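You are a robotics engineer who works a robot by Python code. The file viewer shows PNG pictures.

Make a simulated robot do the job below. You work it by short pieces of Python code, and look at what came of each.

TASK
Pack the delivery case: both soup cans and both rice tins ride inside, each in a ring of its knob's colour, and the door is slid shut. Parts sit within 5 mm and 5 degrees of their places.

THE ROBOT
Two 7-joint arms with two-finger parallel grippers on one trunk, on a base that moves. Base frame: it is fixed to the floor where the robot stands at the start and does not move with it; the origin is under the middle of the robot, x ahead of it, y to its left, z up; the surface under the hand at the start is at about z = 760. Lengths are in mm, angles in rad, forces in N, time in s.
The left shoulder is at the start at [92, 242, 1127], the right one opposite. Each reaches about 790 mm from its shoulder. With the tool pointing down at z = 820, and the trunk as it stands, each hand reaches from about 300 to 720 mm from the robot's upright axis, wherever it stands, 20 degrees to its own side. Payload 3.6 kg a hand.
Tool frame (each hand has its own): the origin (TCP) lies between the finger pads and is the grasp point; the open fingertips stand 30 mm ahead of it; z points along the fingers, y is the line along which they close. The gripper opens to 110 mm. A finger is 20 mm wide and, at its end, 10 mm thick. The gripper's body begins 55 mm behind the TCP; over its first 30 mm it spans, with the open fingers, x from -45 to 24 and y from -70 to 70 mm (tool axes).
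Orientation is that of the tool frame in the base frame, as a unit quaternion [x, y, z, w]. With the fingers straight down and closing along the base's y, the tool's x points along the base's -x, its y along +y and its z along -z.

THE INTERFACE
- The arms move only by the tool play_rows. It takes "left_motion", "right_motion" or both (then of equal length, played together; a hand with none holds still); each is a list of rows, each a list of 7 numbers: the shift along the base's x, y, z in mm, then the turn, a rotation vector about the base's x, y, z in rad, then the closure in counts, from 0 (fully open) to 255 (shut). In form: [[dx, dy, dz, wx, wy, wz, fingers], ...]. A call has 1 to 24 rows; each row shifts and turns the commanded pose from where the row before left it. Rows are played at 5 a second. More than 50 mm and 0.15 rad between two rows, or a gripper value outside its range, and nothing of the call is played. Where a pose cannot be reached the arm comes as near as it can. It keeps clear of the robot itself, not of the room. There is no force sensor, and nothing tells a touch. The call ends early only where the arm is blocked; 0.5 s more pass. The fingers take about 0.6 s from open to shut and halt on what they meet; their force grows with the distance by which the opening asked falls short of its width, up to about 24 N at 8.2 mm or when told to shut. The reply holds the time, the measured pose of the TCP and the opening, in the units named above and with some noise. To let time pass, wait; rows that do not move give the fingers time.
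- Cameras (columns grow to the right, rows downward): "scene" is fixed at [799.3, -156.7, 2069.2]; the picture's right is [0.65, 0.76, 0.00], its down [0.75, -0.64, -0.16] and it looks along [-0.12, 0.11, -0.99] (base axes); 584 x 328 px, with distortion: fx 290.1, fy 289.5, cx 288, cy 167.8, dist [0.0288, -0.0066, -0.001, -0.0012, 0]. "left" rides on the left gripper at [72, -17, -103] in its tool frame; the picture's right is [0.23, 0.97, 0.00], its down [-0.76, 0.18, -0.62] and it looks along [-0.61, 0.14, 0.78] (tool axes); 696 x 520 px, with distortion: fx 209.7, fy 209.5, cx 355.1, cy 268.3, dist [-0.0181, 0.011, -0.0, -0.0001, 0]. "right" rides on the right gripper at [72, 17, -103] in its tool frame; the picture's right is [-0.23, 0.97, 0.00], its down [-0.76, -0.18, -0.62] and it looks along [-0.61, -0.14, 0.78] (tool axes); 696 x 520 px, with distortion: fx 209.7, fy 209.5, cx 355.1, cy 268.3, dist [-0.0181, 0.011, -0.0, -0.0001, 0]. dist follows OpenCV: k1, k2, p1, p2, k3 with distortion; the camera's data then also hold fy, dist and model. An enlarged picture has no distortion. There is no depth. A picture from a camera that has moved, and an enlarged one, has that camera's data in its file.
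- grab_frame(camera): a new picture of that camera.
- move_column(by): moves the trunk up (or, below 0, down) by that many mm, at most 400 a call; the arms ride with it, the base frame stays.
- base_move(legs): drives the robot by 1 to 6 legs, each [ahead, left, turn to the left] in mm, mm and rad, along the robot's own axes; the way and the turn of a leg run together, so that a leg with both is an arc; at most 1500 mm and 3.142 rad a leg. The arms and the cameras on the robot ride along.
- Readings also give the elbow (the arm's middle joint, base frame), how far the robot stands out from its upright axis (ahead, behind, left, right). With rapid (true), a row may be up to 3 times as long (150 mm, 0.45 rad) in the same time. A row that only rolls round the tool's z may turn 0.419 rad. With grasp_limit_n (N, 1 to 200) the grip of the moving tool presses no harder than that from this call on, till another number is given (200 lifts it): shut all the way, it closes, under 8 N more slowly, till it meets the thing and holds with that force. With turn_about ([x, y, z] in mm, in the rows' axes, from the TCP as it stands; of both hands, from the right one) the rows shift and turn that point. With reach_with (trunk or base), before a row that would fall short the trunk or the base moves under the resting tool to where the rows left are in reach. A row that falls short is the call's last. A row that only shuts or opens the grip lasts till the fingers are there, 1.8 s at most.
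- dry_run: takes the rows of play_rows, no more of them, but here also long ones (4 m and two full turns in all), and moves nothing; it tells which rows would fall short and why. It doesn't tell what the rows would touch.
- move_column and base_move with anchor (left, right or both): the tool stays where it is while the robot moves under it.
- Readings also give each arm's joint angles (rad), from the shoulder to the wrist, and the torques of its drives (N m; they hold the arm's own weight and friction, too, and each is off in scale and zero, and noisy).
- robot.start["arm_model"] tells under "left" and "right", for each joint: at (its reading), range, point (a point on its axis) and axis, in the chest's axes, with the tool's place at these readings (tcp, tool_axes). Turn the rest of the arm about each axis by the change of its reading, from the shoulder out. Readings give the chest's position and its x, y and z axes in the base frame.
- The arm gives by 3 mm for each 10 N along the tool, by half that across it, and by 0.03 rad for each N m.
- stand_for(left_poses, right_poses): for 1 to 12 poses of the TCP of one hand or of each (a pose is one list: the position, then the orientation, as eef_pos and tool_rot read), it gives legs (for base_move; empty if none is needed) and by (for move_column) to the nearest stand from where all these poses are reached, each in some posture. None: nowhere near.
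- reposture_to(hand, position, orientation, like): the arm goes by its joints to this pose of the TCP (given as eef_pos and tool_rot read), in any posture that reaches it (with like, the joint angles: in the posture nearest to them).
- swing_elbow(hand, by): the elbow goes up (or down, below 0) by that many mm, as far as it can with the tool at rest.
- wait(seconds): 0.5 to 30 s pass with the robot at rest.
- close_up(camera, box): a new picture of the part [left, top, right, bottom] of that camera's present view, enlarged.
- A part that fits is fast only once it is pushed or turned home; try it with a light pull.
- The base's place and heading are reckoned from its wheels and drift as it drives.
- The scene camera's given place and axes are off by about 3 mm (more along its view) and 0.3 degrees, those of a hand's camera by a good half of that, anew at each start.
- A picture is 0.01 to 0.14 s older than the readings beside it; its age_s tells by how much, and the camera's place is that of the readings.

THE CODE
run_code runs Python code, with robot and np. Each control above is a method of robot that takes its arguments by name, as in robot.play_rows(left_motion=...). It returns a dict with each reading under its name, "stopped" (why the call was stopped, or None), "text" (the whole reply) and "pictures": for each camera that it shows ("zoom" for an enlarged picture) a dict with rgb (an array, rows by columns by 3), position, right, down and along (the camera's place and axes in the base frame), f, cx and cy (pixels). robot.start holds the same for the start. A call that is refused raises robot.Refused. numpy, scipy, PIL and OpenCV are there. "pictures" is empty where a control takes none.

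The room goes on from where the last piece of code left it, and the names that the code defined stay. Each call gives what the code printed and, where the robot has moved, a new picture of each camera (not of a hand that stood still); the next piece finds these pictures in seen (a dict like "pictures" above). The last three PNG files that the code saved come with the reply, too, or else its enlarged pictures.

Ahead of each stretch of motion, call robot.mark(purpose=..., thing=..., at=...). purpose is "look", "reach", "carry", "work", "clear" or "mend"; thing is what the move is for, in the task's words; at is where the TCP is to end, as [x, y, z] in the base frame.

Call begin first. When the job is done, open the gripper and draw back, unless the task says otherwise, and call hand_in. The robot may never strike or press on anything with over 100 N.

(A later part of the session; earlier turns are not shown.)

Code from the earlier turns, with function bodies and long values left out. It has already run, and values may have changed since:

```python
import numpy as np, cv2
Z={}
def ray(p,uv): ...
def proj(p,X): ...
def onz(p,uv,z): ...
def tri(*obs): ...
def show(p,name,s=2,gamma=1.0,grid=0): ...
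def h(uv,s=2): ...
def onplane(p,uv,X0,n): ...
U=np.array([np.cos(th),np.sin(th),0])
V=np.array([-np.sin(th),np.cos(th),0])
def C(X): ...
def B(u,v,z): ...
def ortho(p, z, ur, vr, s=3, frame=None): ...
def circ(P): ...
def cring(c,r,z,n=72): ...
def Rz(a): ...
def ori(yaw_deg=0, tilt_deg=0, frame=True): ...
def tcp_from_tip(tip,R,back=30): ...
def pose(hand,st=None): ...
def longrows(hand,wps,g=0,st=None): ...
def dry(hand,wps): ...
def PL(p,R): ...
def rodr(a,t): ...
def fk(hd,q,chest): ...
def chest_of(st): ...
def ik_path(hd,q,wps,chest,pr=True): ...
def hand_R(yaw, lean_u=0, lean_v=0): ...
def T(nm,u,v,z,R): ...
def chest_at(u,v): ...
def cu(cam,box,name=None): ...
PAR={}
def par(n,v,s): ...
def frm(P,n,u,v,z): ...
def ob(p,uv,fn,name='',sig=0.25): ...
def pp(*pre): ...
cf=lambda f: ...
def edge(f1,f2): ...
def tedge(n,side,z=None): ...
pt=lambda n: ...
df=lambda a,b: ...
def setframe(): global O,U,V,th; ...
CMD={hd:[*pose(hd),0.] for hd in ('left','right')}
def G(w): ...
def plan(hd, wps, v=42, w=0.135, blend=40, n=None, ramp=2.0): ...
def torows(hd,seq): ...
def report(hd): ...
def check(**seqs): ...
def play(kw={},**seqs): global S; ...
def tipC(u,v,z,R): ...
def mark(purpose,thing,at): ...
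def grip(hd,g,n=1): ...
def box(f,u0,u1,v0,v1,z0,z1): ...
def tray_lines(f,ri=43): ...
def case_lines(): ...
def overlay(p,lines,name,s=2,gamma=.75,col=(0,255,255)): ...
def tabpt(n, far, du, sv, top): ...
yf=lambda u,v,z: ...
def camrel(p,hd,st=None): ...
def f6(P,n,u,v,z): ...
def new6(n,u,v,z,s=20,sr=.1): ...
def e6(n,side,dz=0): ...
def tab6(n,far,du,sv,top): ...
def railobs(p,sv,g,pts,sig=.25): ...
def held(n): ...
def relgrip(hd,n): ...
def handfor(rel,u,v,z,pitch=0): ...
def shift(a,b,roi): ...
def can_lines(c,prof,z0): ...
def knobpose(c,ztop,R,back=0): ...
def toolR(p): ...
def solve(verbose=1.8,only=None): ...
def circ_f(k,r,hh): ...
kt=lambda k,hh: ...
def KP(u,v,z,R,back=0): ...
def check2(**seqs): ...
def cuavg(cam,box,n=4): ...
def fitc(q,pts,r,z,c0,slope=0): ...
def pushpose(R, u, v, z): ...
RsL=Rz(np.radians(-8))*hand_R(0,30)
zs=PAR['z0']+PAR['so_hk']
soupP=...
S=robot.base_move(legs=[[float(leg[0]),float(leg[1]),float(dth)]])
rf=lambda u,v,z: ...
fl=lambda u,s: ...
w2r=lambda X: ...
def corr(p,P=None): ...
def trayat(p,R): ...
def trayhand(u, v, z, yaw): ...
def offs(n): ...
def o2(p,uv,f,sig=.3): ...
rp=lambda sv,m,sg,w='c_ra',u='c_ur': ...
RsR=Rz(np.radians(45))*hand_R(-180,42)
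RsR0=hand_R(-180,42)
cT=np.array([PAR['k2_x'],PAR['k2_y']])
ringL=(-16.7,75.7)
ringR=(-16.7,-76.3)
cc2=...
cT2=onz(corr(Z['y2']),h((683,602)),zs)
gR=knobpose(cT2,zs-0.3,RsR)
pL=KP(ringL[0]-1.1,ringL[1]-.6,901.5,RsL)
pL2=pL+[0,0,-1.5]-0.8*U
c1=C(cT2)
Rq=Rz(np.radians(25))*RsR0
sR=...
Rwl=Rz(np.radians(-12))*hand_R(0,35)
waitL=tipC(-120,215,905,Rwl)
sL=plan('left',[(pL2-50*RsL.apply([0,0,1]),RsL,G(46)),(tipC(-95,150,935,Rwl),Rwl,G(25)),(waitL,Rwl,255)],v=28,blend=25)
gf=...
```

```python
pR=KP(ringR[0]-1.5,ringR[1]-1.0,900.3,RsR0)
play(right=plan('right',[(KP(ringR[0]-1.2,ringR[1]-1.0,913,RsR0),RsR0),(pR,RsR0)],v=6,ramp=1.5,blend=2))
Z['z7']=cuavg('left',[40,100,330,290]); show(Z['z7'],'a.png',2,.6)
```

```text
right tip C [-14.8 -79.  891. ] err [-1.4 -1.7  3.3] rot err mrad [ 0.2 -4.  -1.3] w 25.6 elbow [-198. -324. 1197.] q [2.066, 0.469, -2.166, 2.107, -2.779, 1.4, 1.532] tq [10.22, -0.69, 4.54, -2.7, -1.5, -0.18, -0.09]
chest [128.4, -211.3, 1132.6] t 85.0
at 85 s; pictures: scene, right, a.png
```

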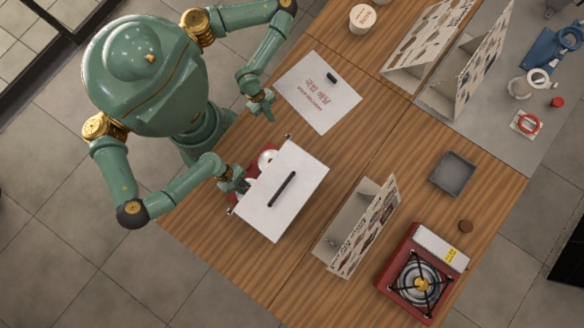

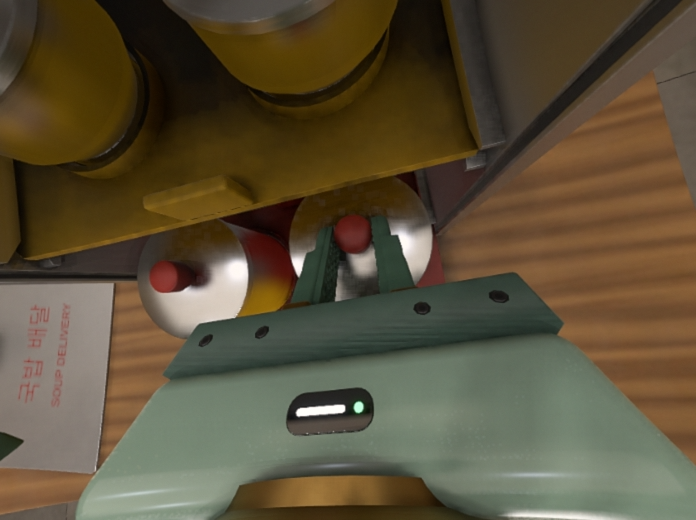

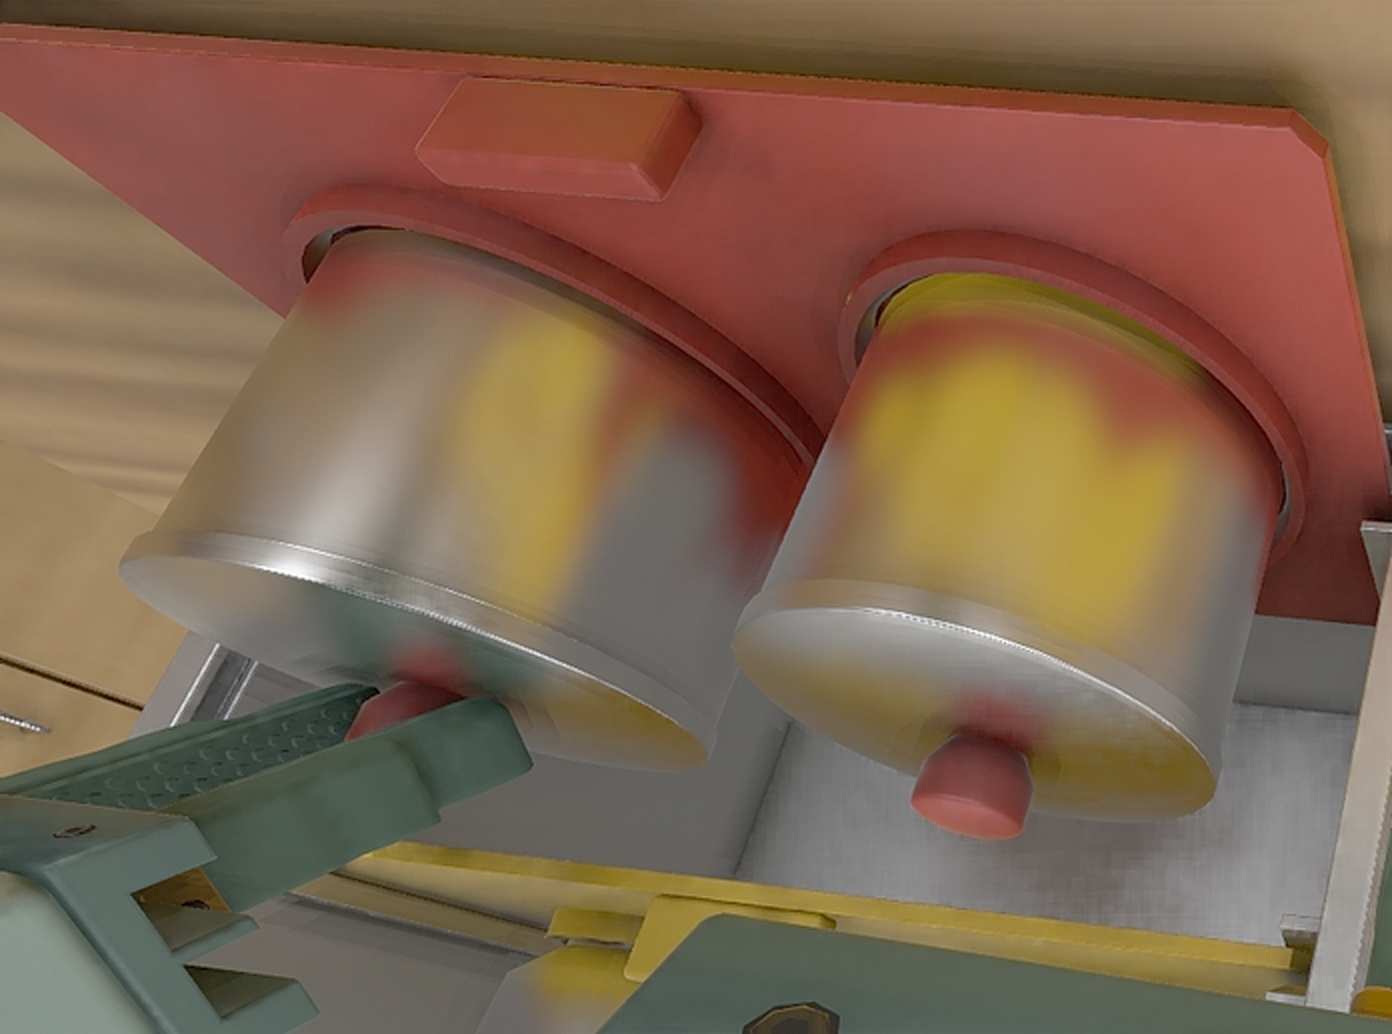

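```python
p0=CMD['right'][0]
Rw=Rz(np.radians(35))*hand_R(-180,45); waitR=tipC(-78,-268,1075,Rw)
mark('clear','right soup can',waitR)
play(right=[(p0,RsR0,G(36)),(p0,RsR0,G(46))])
Rw1=Rz(np.radians(15))*RsR0
sR=plan('right',[(p0-50*RsR0.apply([0,0,1]),RsR0,G(46)),(tipC(-70,-180,990,Rw1),Rw1,G(46)),(waitR,Rw,G(46))],v=32,blend=25)
Rp=Rz(np.radians(-4))*hand_R(0,42)
sL=plan('left',[(pushpose(Rp,-120,80,840),Rp,255),(pushpose(Rp,-122,-1,786.5),Rp,255)],v=30,blend=40,ramp=2.5)
sL=[(CMD['left'][0],CMD['left'][1],255)]*3+sL
if check2(right=sR,left=sL):
    mark('reach','red tray',sL[-1][0]); play(right=sR,left=sL)
    Z['A1']=cuavg('left',[100,80,620,400]); overlay(Z['A1'],tray_lines(gf,58)[:25],'a.png',gamma=.65)
    Z['A2']=cuavg('right',[130,0,560,300]); overlay(Z['A2'],tray_lines(gf,58)[:25]+case_lines()[:15],'b.png',gamma=.65)
```

```text
right tip C [-13.4 -78.2 887.7] err [ 0.1 -0.9  0.1] rot err mrad [-4.1 -1.9  3.4] w 46.3 elbow [-197. -327. 1196.] q [2.063, 0.468, -2.164, 2.1, -2.773, 1.395, 1.525] tq [9.28, -1.03, 3.95, -0.59, -0.48, -0.08, -0.11]
chest [128.7, -211.2, 1132.5] t 86.0
14 rows: every row is in reach
right tip C [ -78.6 -269.  1074.4] err [-0.6 -0.9 -0.5] rot err mrad [-3.6  1.3 -1.1] w 46.7 elbow [-438. -517. 1150.] q [2.609, 1.501, -2.066, 2.194, -1.74, 1.218, -0.229] tq [4.8, -11.79, 4.76, -2.2, -0.03, -0.81, -0.22]
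left tip C [-128.1   -2.9  778.3] err [ 1.3 -2.5 -1.5] rot err mrad [ 6.1  1.2 -4.3] w 0.0 elbow [-185.  273. 1017.] q [1.435, 0.077, -1.932, 1.957, 1.093, -2.016, 2.635] tq [10.88, -0.06, 5.78, 3.1, -0.7, -0.32, 0.21]
chest [130.7, -210.4, 1131.7] t 89.2
note: fk vs cmd [ 2.9 -2.3 -1. ] fk vs reported [ 1.4  0.  -0.1]
at 89 s; pictures: scene, right, left, a.png, b.png
```

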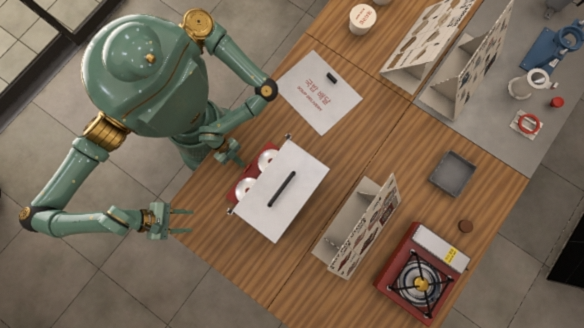

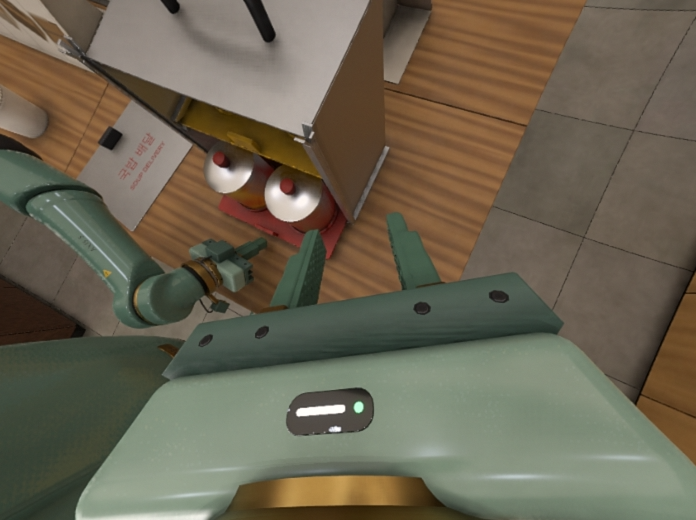

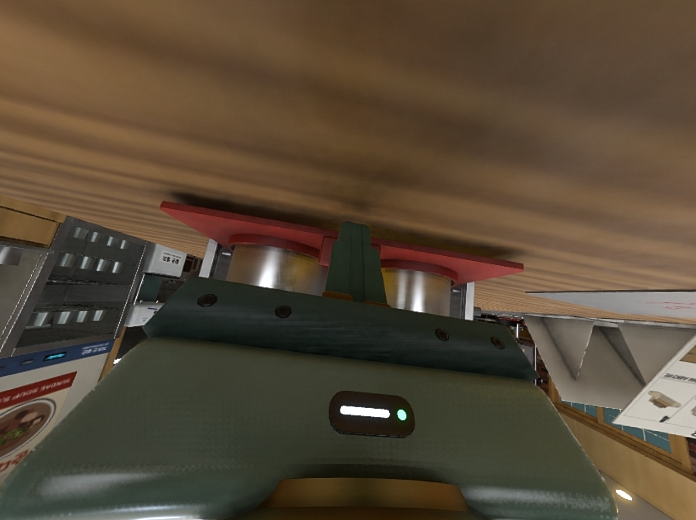

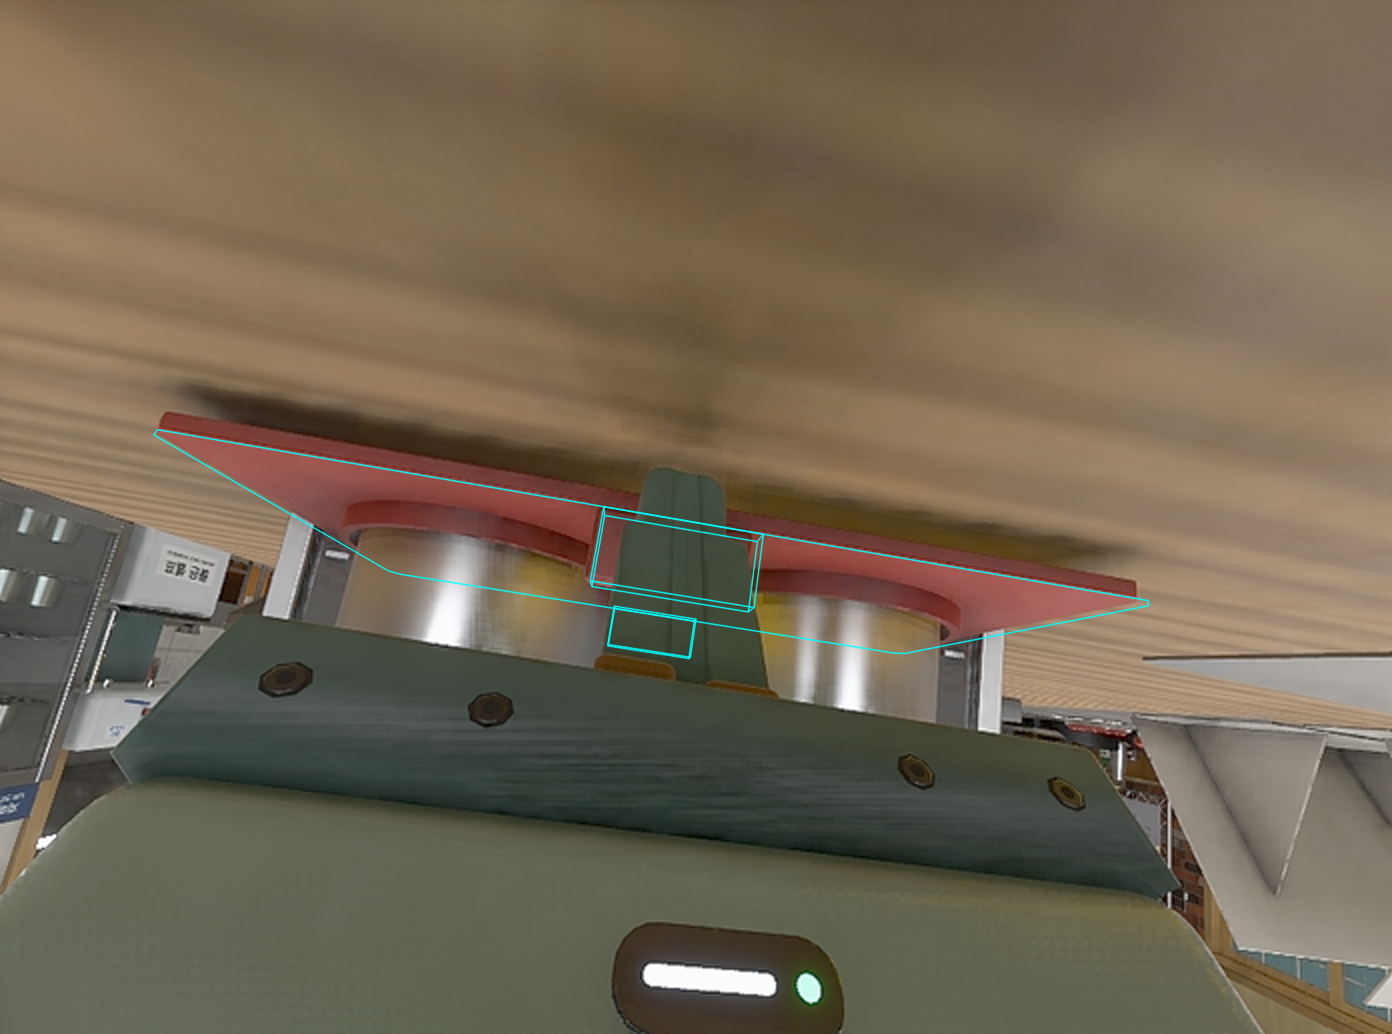

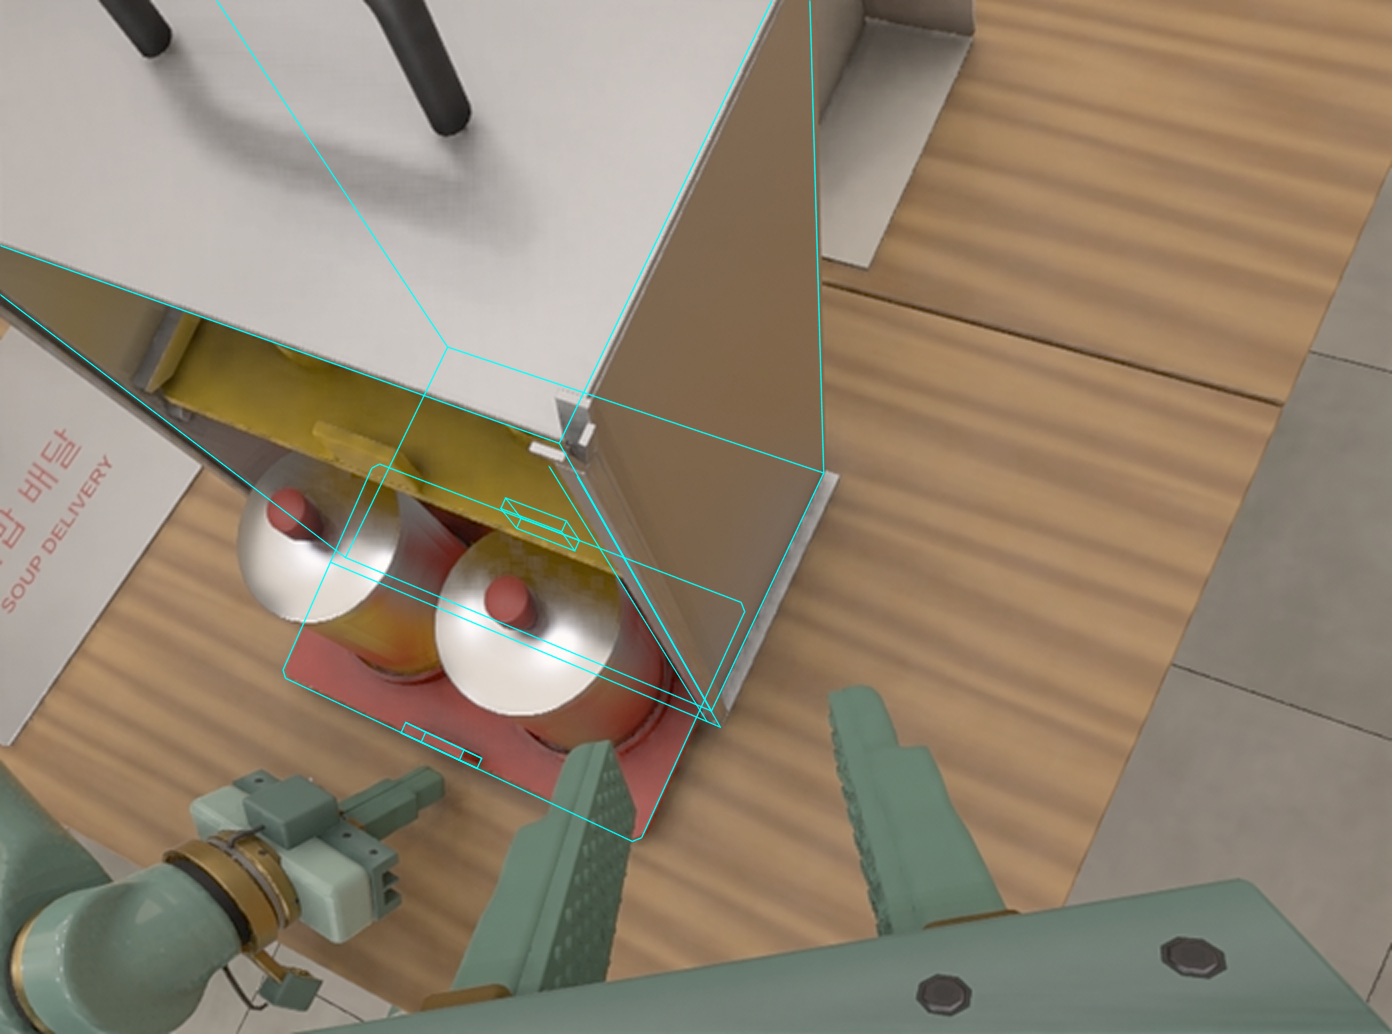

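```python
CMD['left'][0]=CMD['left'][0]+1.3*U-2.2*V+[0,0,-1]
Z['A3']=cuavg('scene',[180,105,320,225]); Z['A4']=cuavg('right',[200,0,420,260])
sL=plan('left',[(pushpose(Rp,-106,-3,786.5),Rp),(pushpose(Rp,-72,-3,791),Rp),(pushpose(Rp,-40,-3,791),Rp)],v=10,blend=5,ramp=1.5)
mark('work','red tray',pushpose(Rp,7,-3,791)); play(left=sL)
Z['A5']=cuavg('scene',[180,105,320,225])
print('case shift px',shift(Z['A3'],Z['A5'],(320,160,440,300)),shift(Z['A3'],Z['A5'],(470,140,550,220)))
gf=lambda u,v,z:B(-43+89.5+u,v-1.5,780.3+z)
Z['A6']=cuavg('right',[200,110,400,260]); overlay(Z['A6'],tray_lines(gf,58)[:25]+case_lines()[:15],'b.png',gamma=.65)
```

```text
left tip C [-51.5  -3.9 785.2] err [-3.9 -1.3  1. ] rot err mrad [-0.   7.  -6.4] w 0.0 elbow [-180.  284. 1039.] q [1.508, 0.113, -1.888, 1.765, 1.028, -1.716, 2.349] tq [14.83, 1.19, 7.48, -0.08, -1.67, -0.97, 0.21]
chest [129.2, -209.9, 1133.0] t 91.6
case shift px ((0.056173517764712244, -0.06444156775278032), 0.9080818302101559) ((-0.007272167194287249, 0.1359490943741477), 0.8662747442722321)
at 92 s; pictures: scene, left, b.png
```

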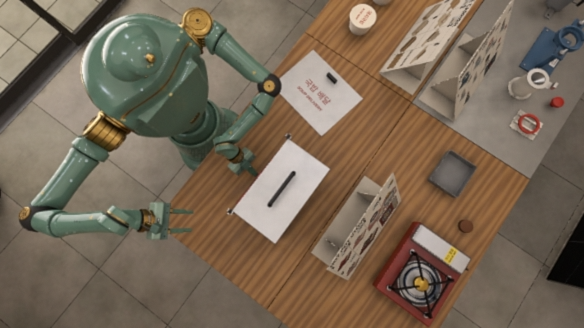

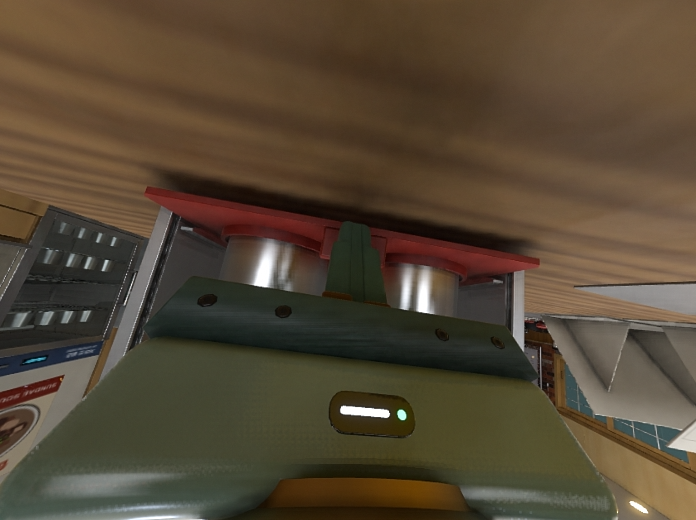

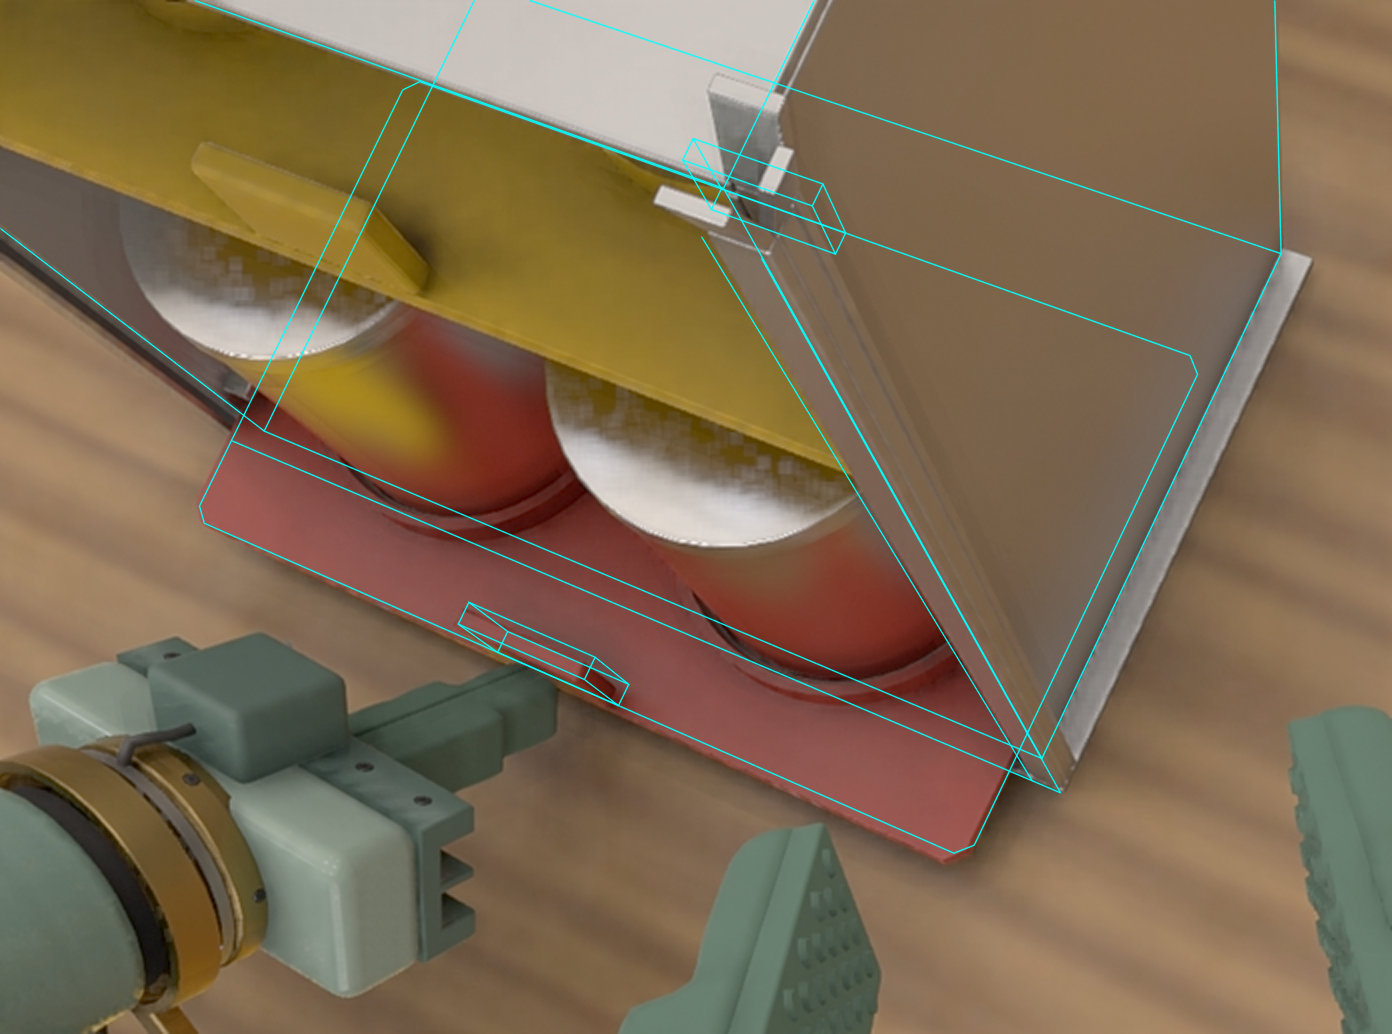

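```python
play(left=plan('left',[(pushpose(Rp,11,-5,791),Rp)],v=10,ramp=2.5))
Z['A7']=cuavg('scene',[180,105,320,225])
print('case shift px',shift(Z['A3'],Z['A7'],(320,160,440,300)),shift(Z['A3'],Z['A7'],(470,140,550,220)))
gf=lambda u,v,z:B(6.5+89.5+u,v-1,780.3+z)
Z['A8']=cuavg('right',[215,140,375,260]); overlay(Z['A8'],tray_lines(gf,58)[:25]+case_lines()[:15],'c.png',gamma=.65)
Z['A9']=cuavg('left',[130,140,250,230]); show(Z['A9'],'a.png',2,.55)
Z['A10']=cuavg('left',[490,210,610,300]); show(Z['A10'],'b.png',2,.55)
```

```text
left tip C [ -0.6  -4.3 783.6] err [-4.   0.3 -0.6] rot err mrad [ 2.7  5.4 -7.6] w 0.0 elbow [-172.  277. 1042.] q [1.531, 0.098, -1.873, 1.59, 1.002, -1.539, 2.176] tq [16.15, 2.07, 7.32, -0.31, -1.62, -0.78, 0.18]
chest [129.6, -211.4, 1131.9] t 93.4
case shift px ((0.050045080355232585, -0.012684778204743452), 0.8956172975125136) ((0.02210755024240285, 0.05172216974873578), 0.9009704795479775)
note: fk vs cmd [-4.1 -1.2  0.8] fk vs reported [-0.8 -0.1  0.6]
note: fk vs cmd [-4.1 -1.2  0.8] fk vs reported [-0.8 -0.1  0.6]
at 93 s; pictures: scene, left, c.png, a.png, b.png
```

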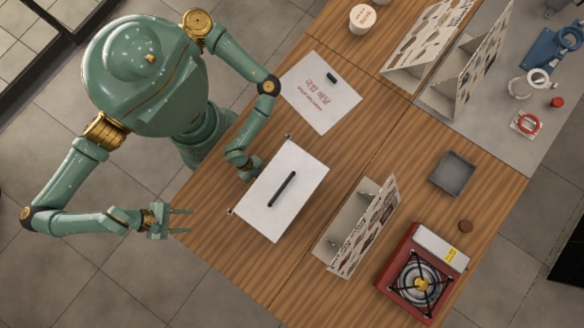

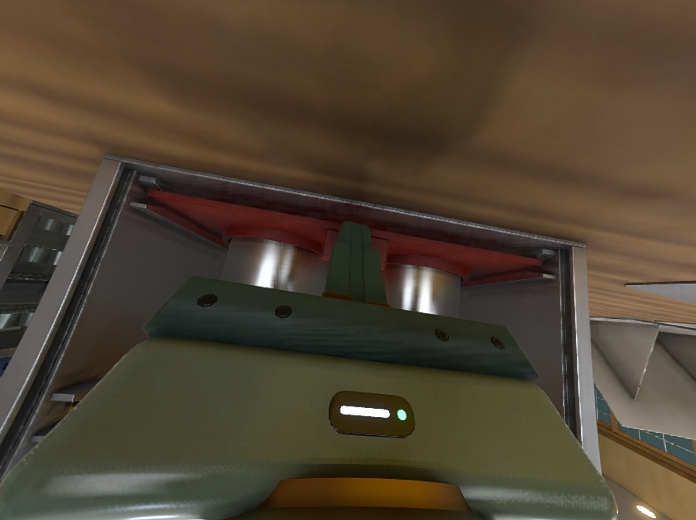

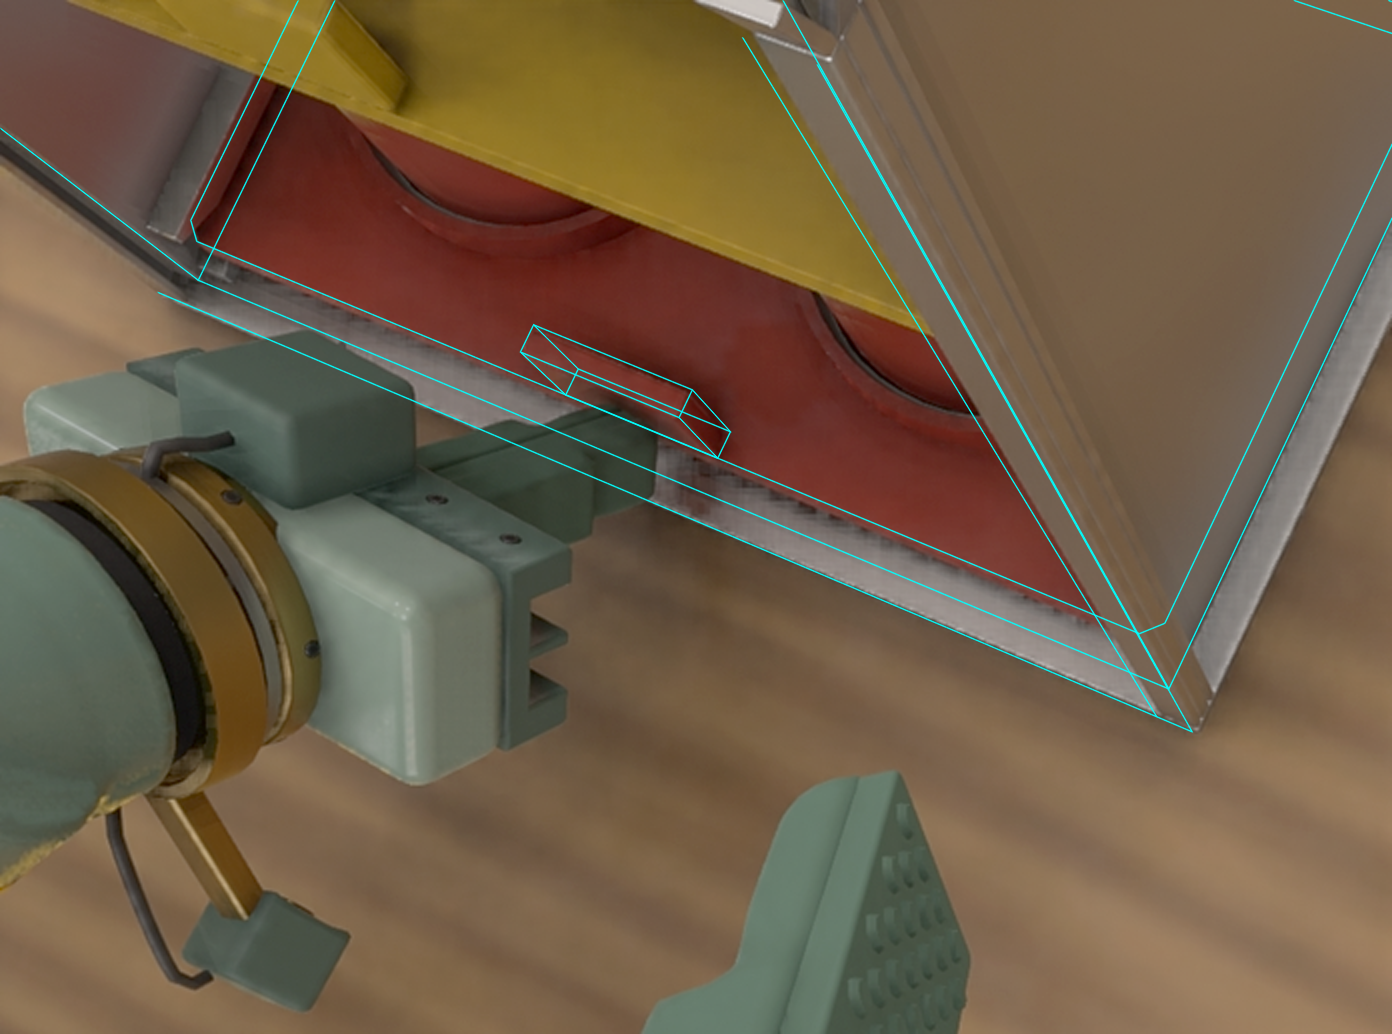

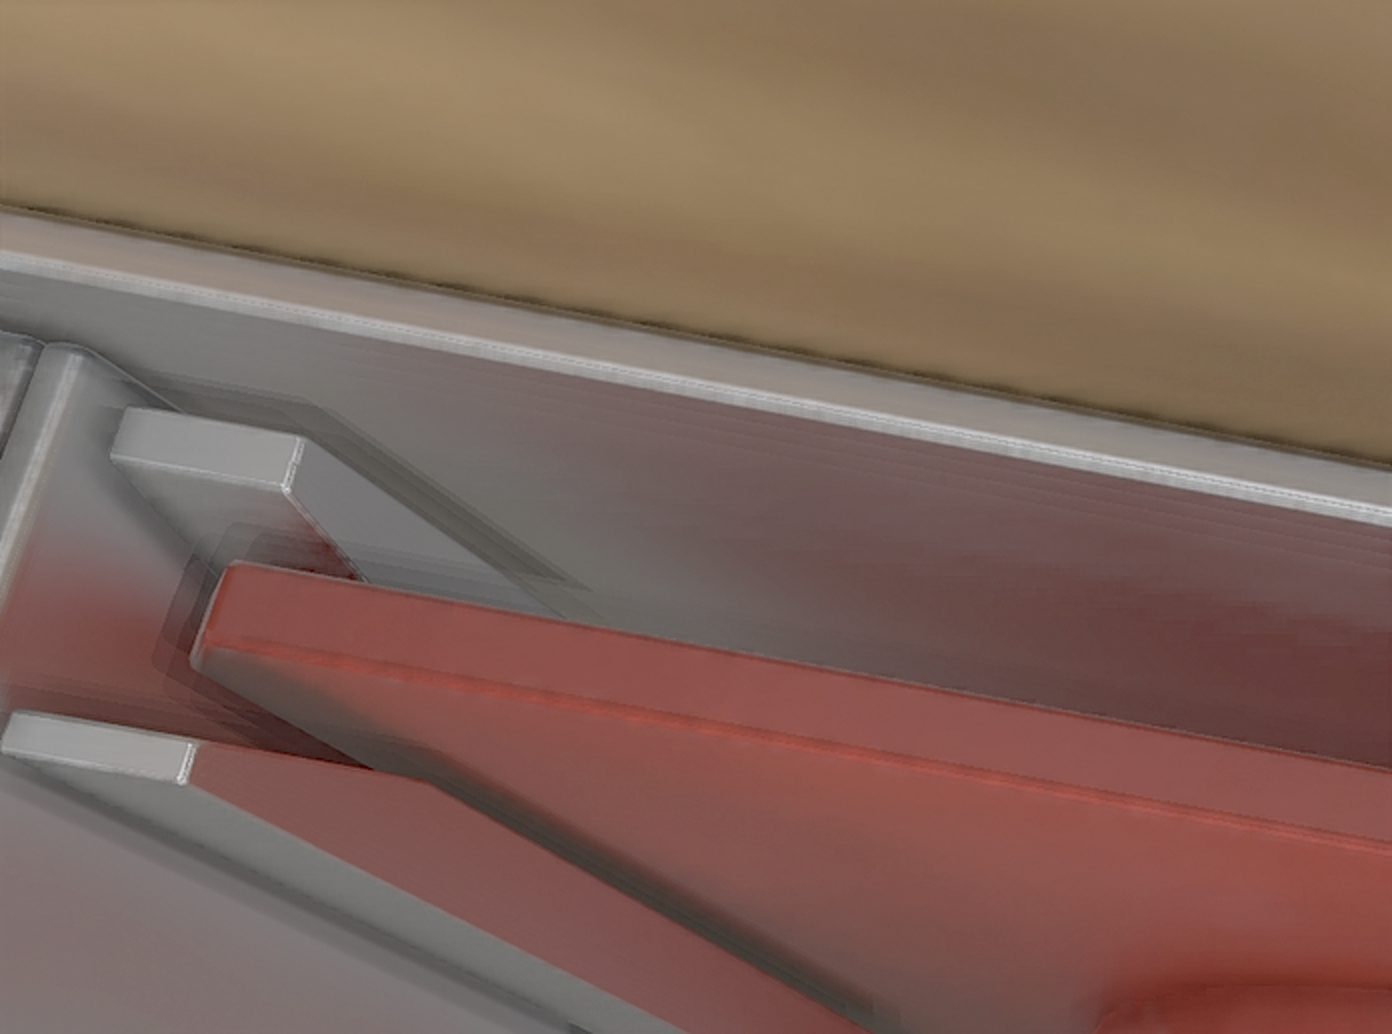

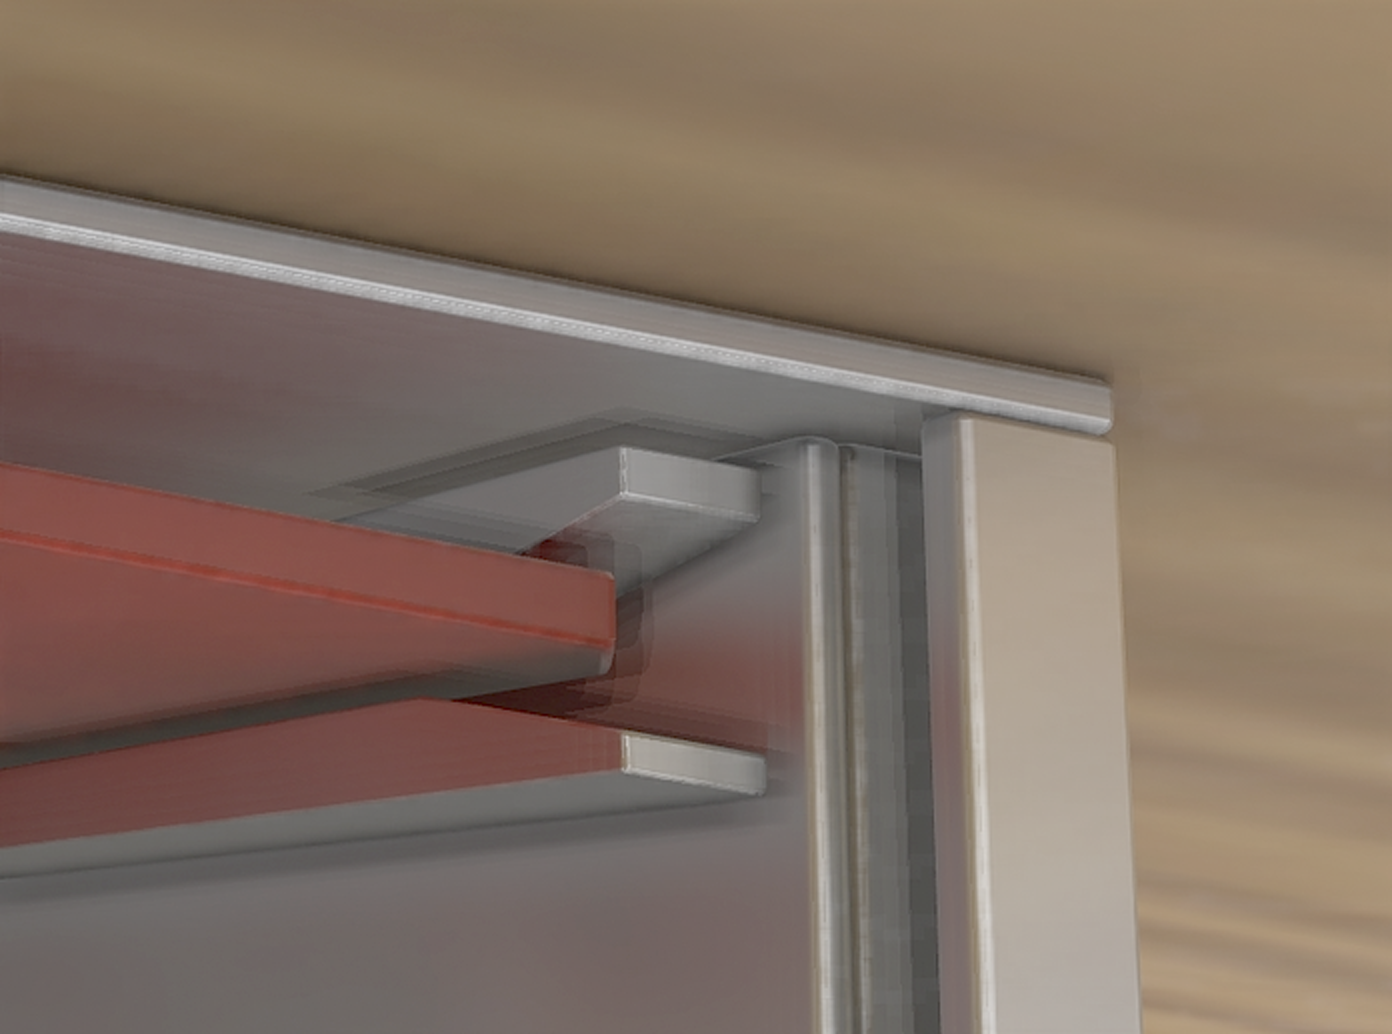

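```python
play(left=[(pushpose(Rp,12.7,-5,791),Rp,255),(pushpose(Rp,14.2,-5,791),Rp,255)])
Z['B1']=cuavg('right',[215,140,375,260]); Z['B2']=cuavg('scene',[180,105,320,225])
print('rings',shift(Z['A8'],Z['B1'],(390,160,500,260)),'tab',shift(Z['A8'],Z['B1'],(300,170,390,240)),'case',shift(Z['A8'],Z['B1'],(560,280,690,400)))
print('case shift px',shift(Z['A3'],Z['B2'],(320,160,440,300)),shift(Z['A3'],Z['B2'],(470,140,550,220)))
def door_lines(f):
    P=PAR;w,hh=P['d_w'],P['d_h'];L=[[f(*x,0) for x in [(-w+4,-hh),(w-4,-hh),(w,-hh+4),(w,hh),(-w,hh),(-w,-hh+4),(-w+4,-hh)]]]
    return L+box(f,-30,30,P['dh_y']-7,P['dh_y']+7,0,P['dh_h'])
par('dh_y',93,5);par('dh_h',23,3)
dfl=lambda a,b,z:frm(PAR,'d',a,b,PAR['z0']+PAR['d_t']+z)
overlay(Z['ld'],door_lines(dfl),'a.png',gamma=.5,col=(255,0,0))
Z['B3']=cuavg('scene',[265,45,375,140]);overlay(Z['B3'],door_lines(dfl),'b.png',col=(255,0,0))
Z['B4']=cuavg('right',[270,100,350,160]);show(Z['B4'],'c.png',2,.7)
```

```text
left tip C [  0.4  -5.5 783.8] err [-6.2 -1.  -0.3] rot err mrad [-0.2  9.6 -6.5] w 0.0 elbow [-174.  275. 1043.] q [1.532, 0.098, -1.871, 1.587, 1.004, -1.531, 2.168] tq [18.47, 3.66, 7.88, -1.73, -2.22, -1.31, 0.21]
chest [129.5, -211.5, 1131.9] t 94.0
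rings ((1.5300680443541665, -3.1050632017038993), 0.4326143404642741) tab ((2.0641457417531157, -2.622538888421957), 0.5015187080995536) case ((0.4948520690389131, -0.3536454826197186), 0.8408653734937126)
case shift px ((0.0568133797255328, -0.012487404054269291), 0.9205366368646974) ((0.016406139319748547, -0.014201717544189307), 0.9132334238290787)
at 94 s; pictures: scene, a.png, b.png, c.png
```

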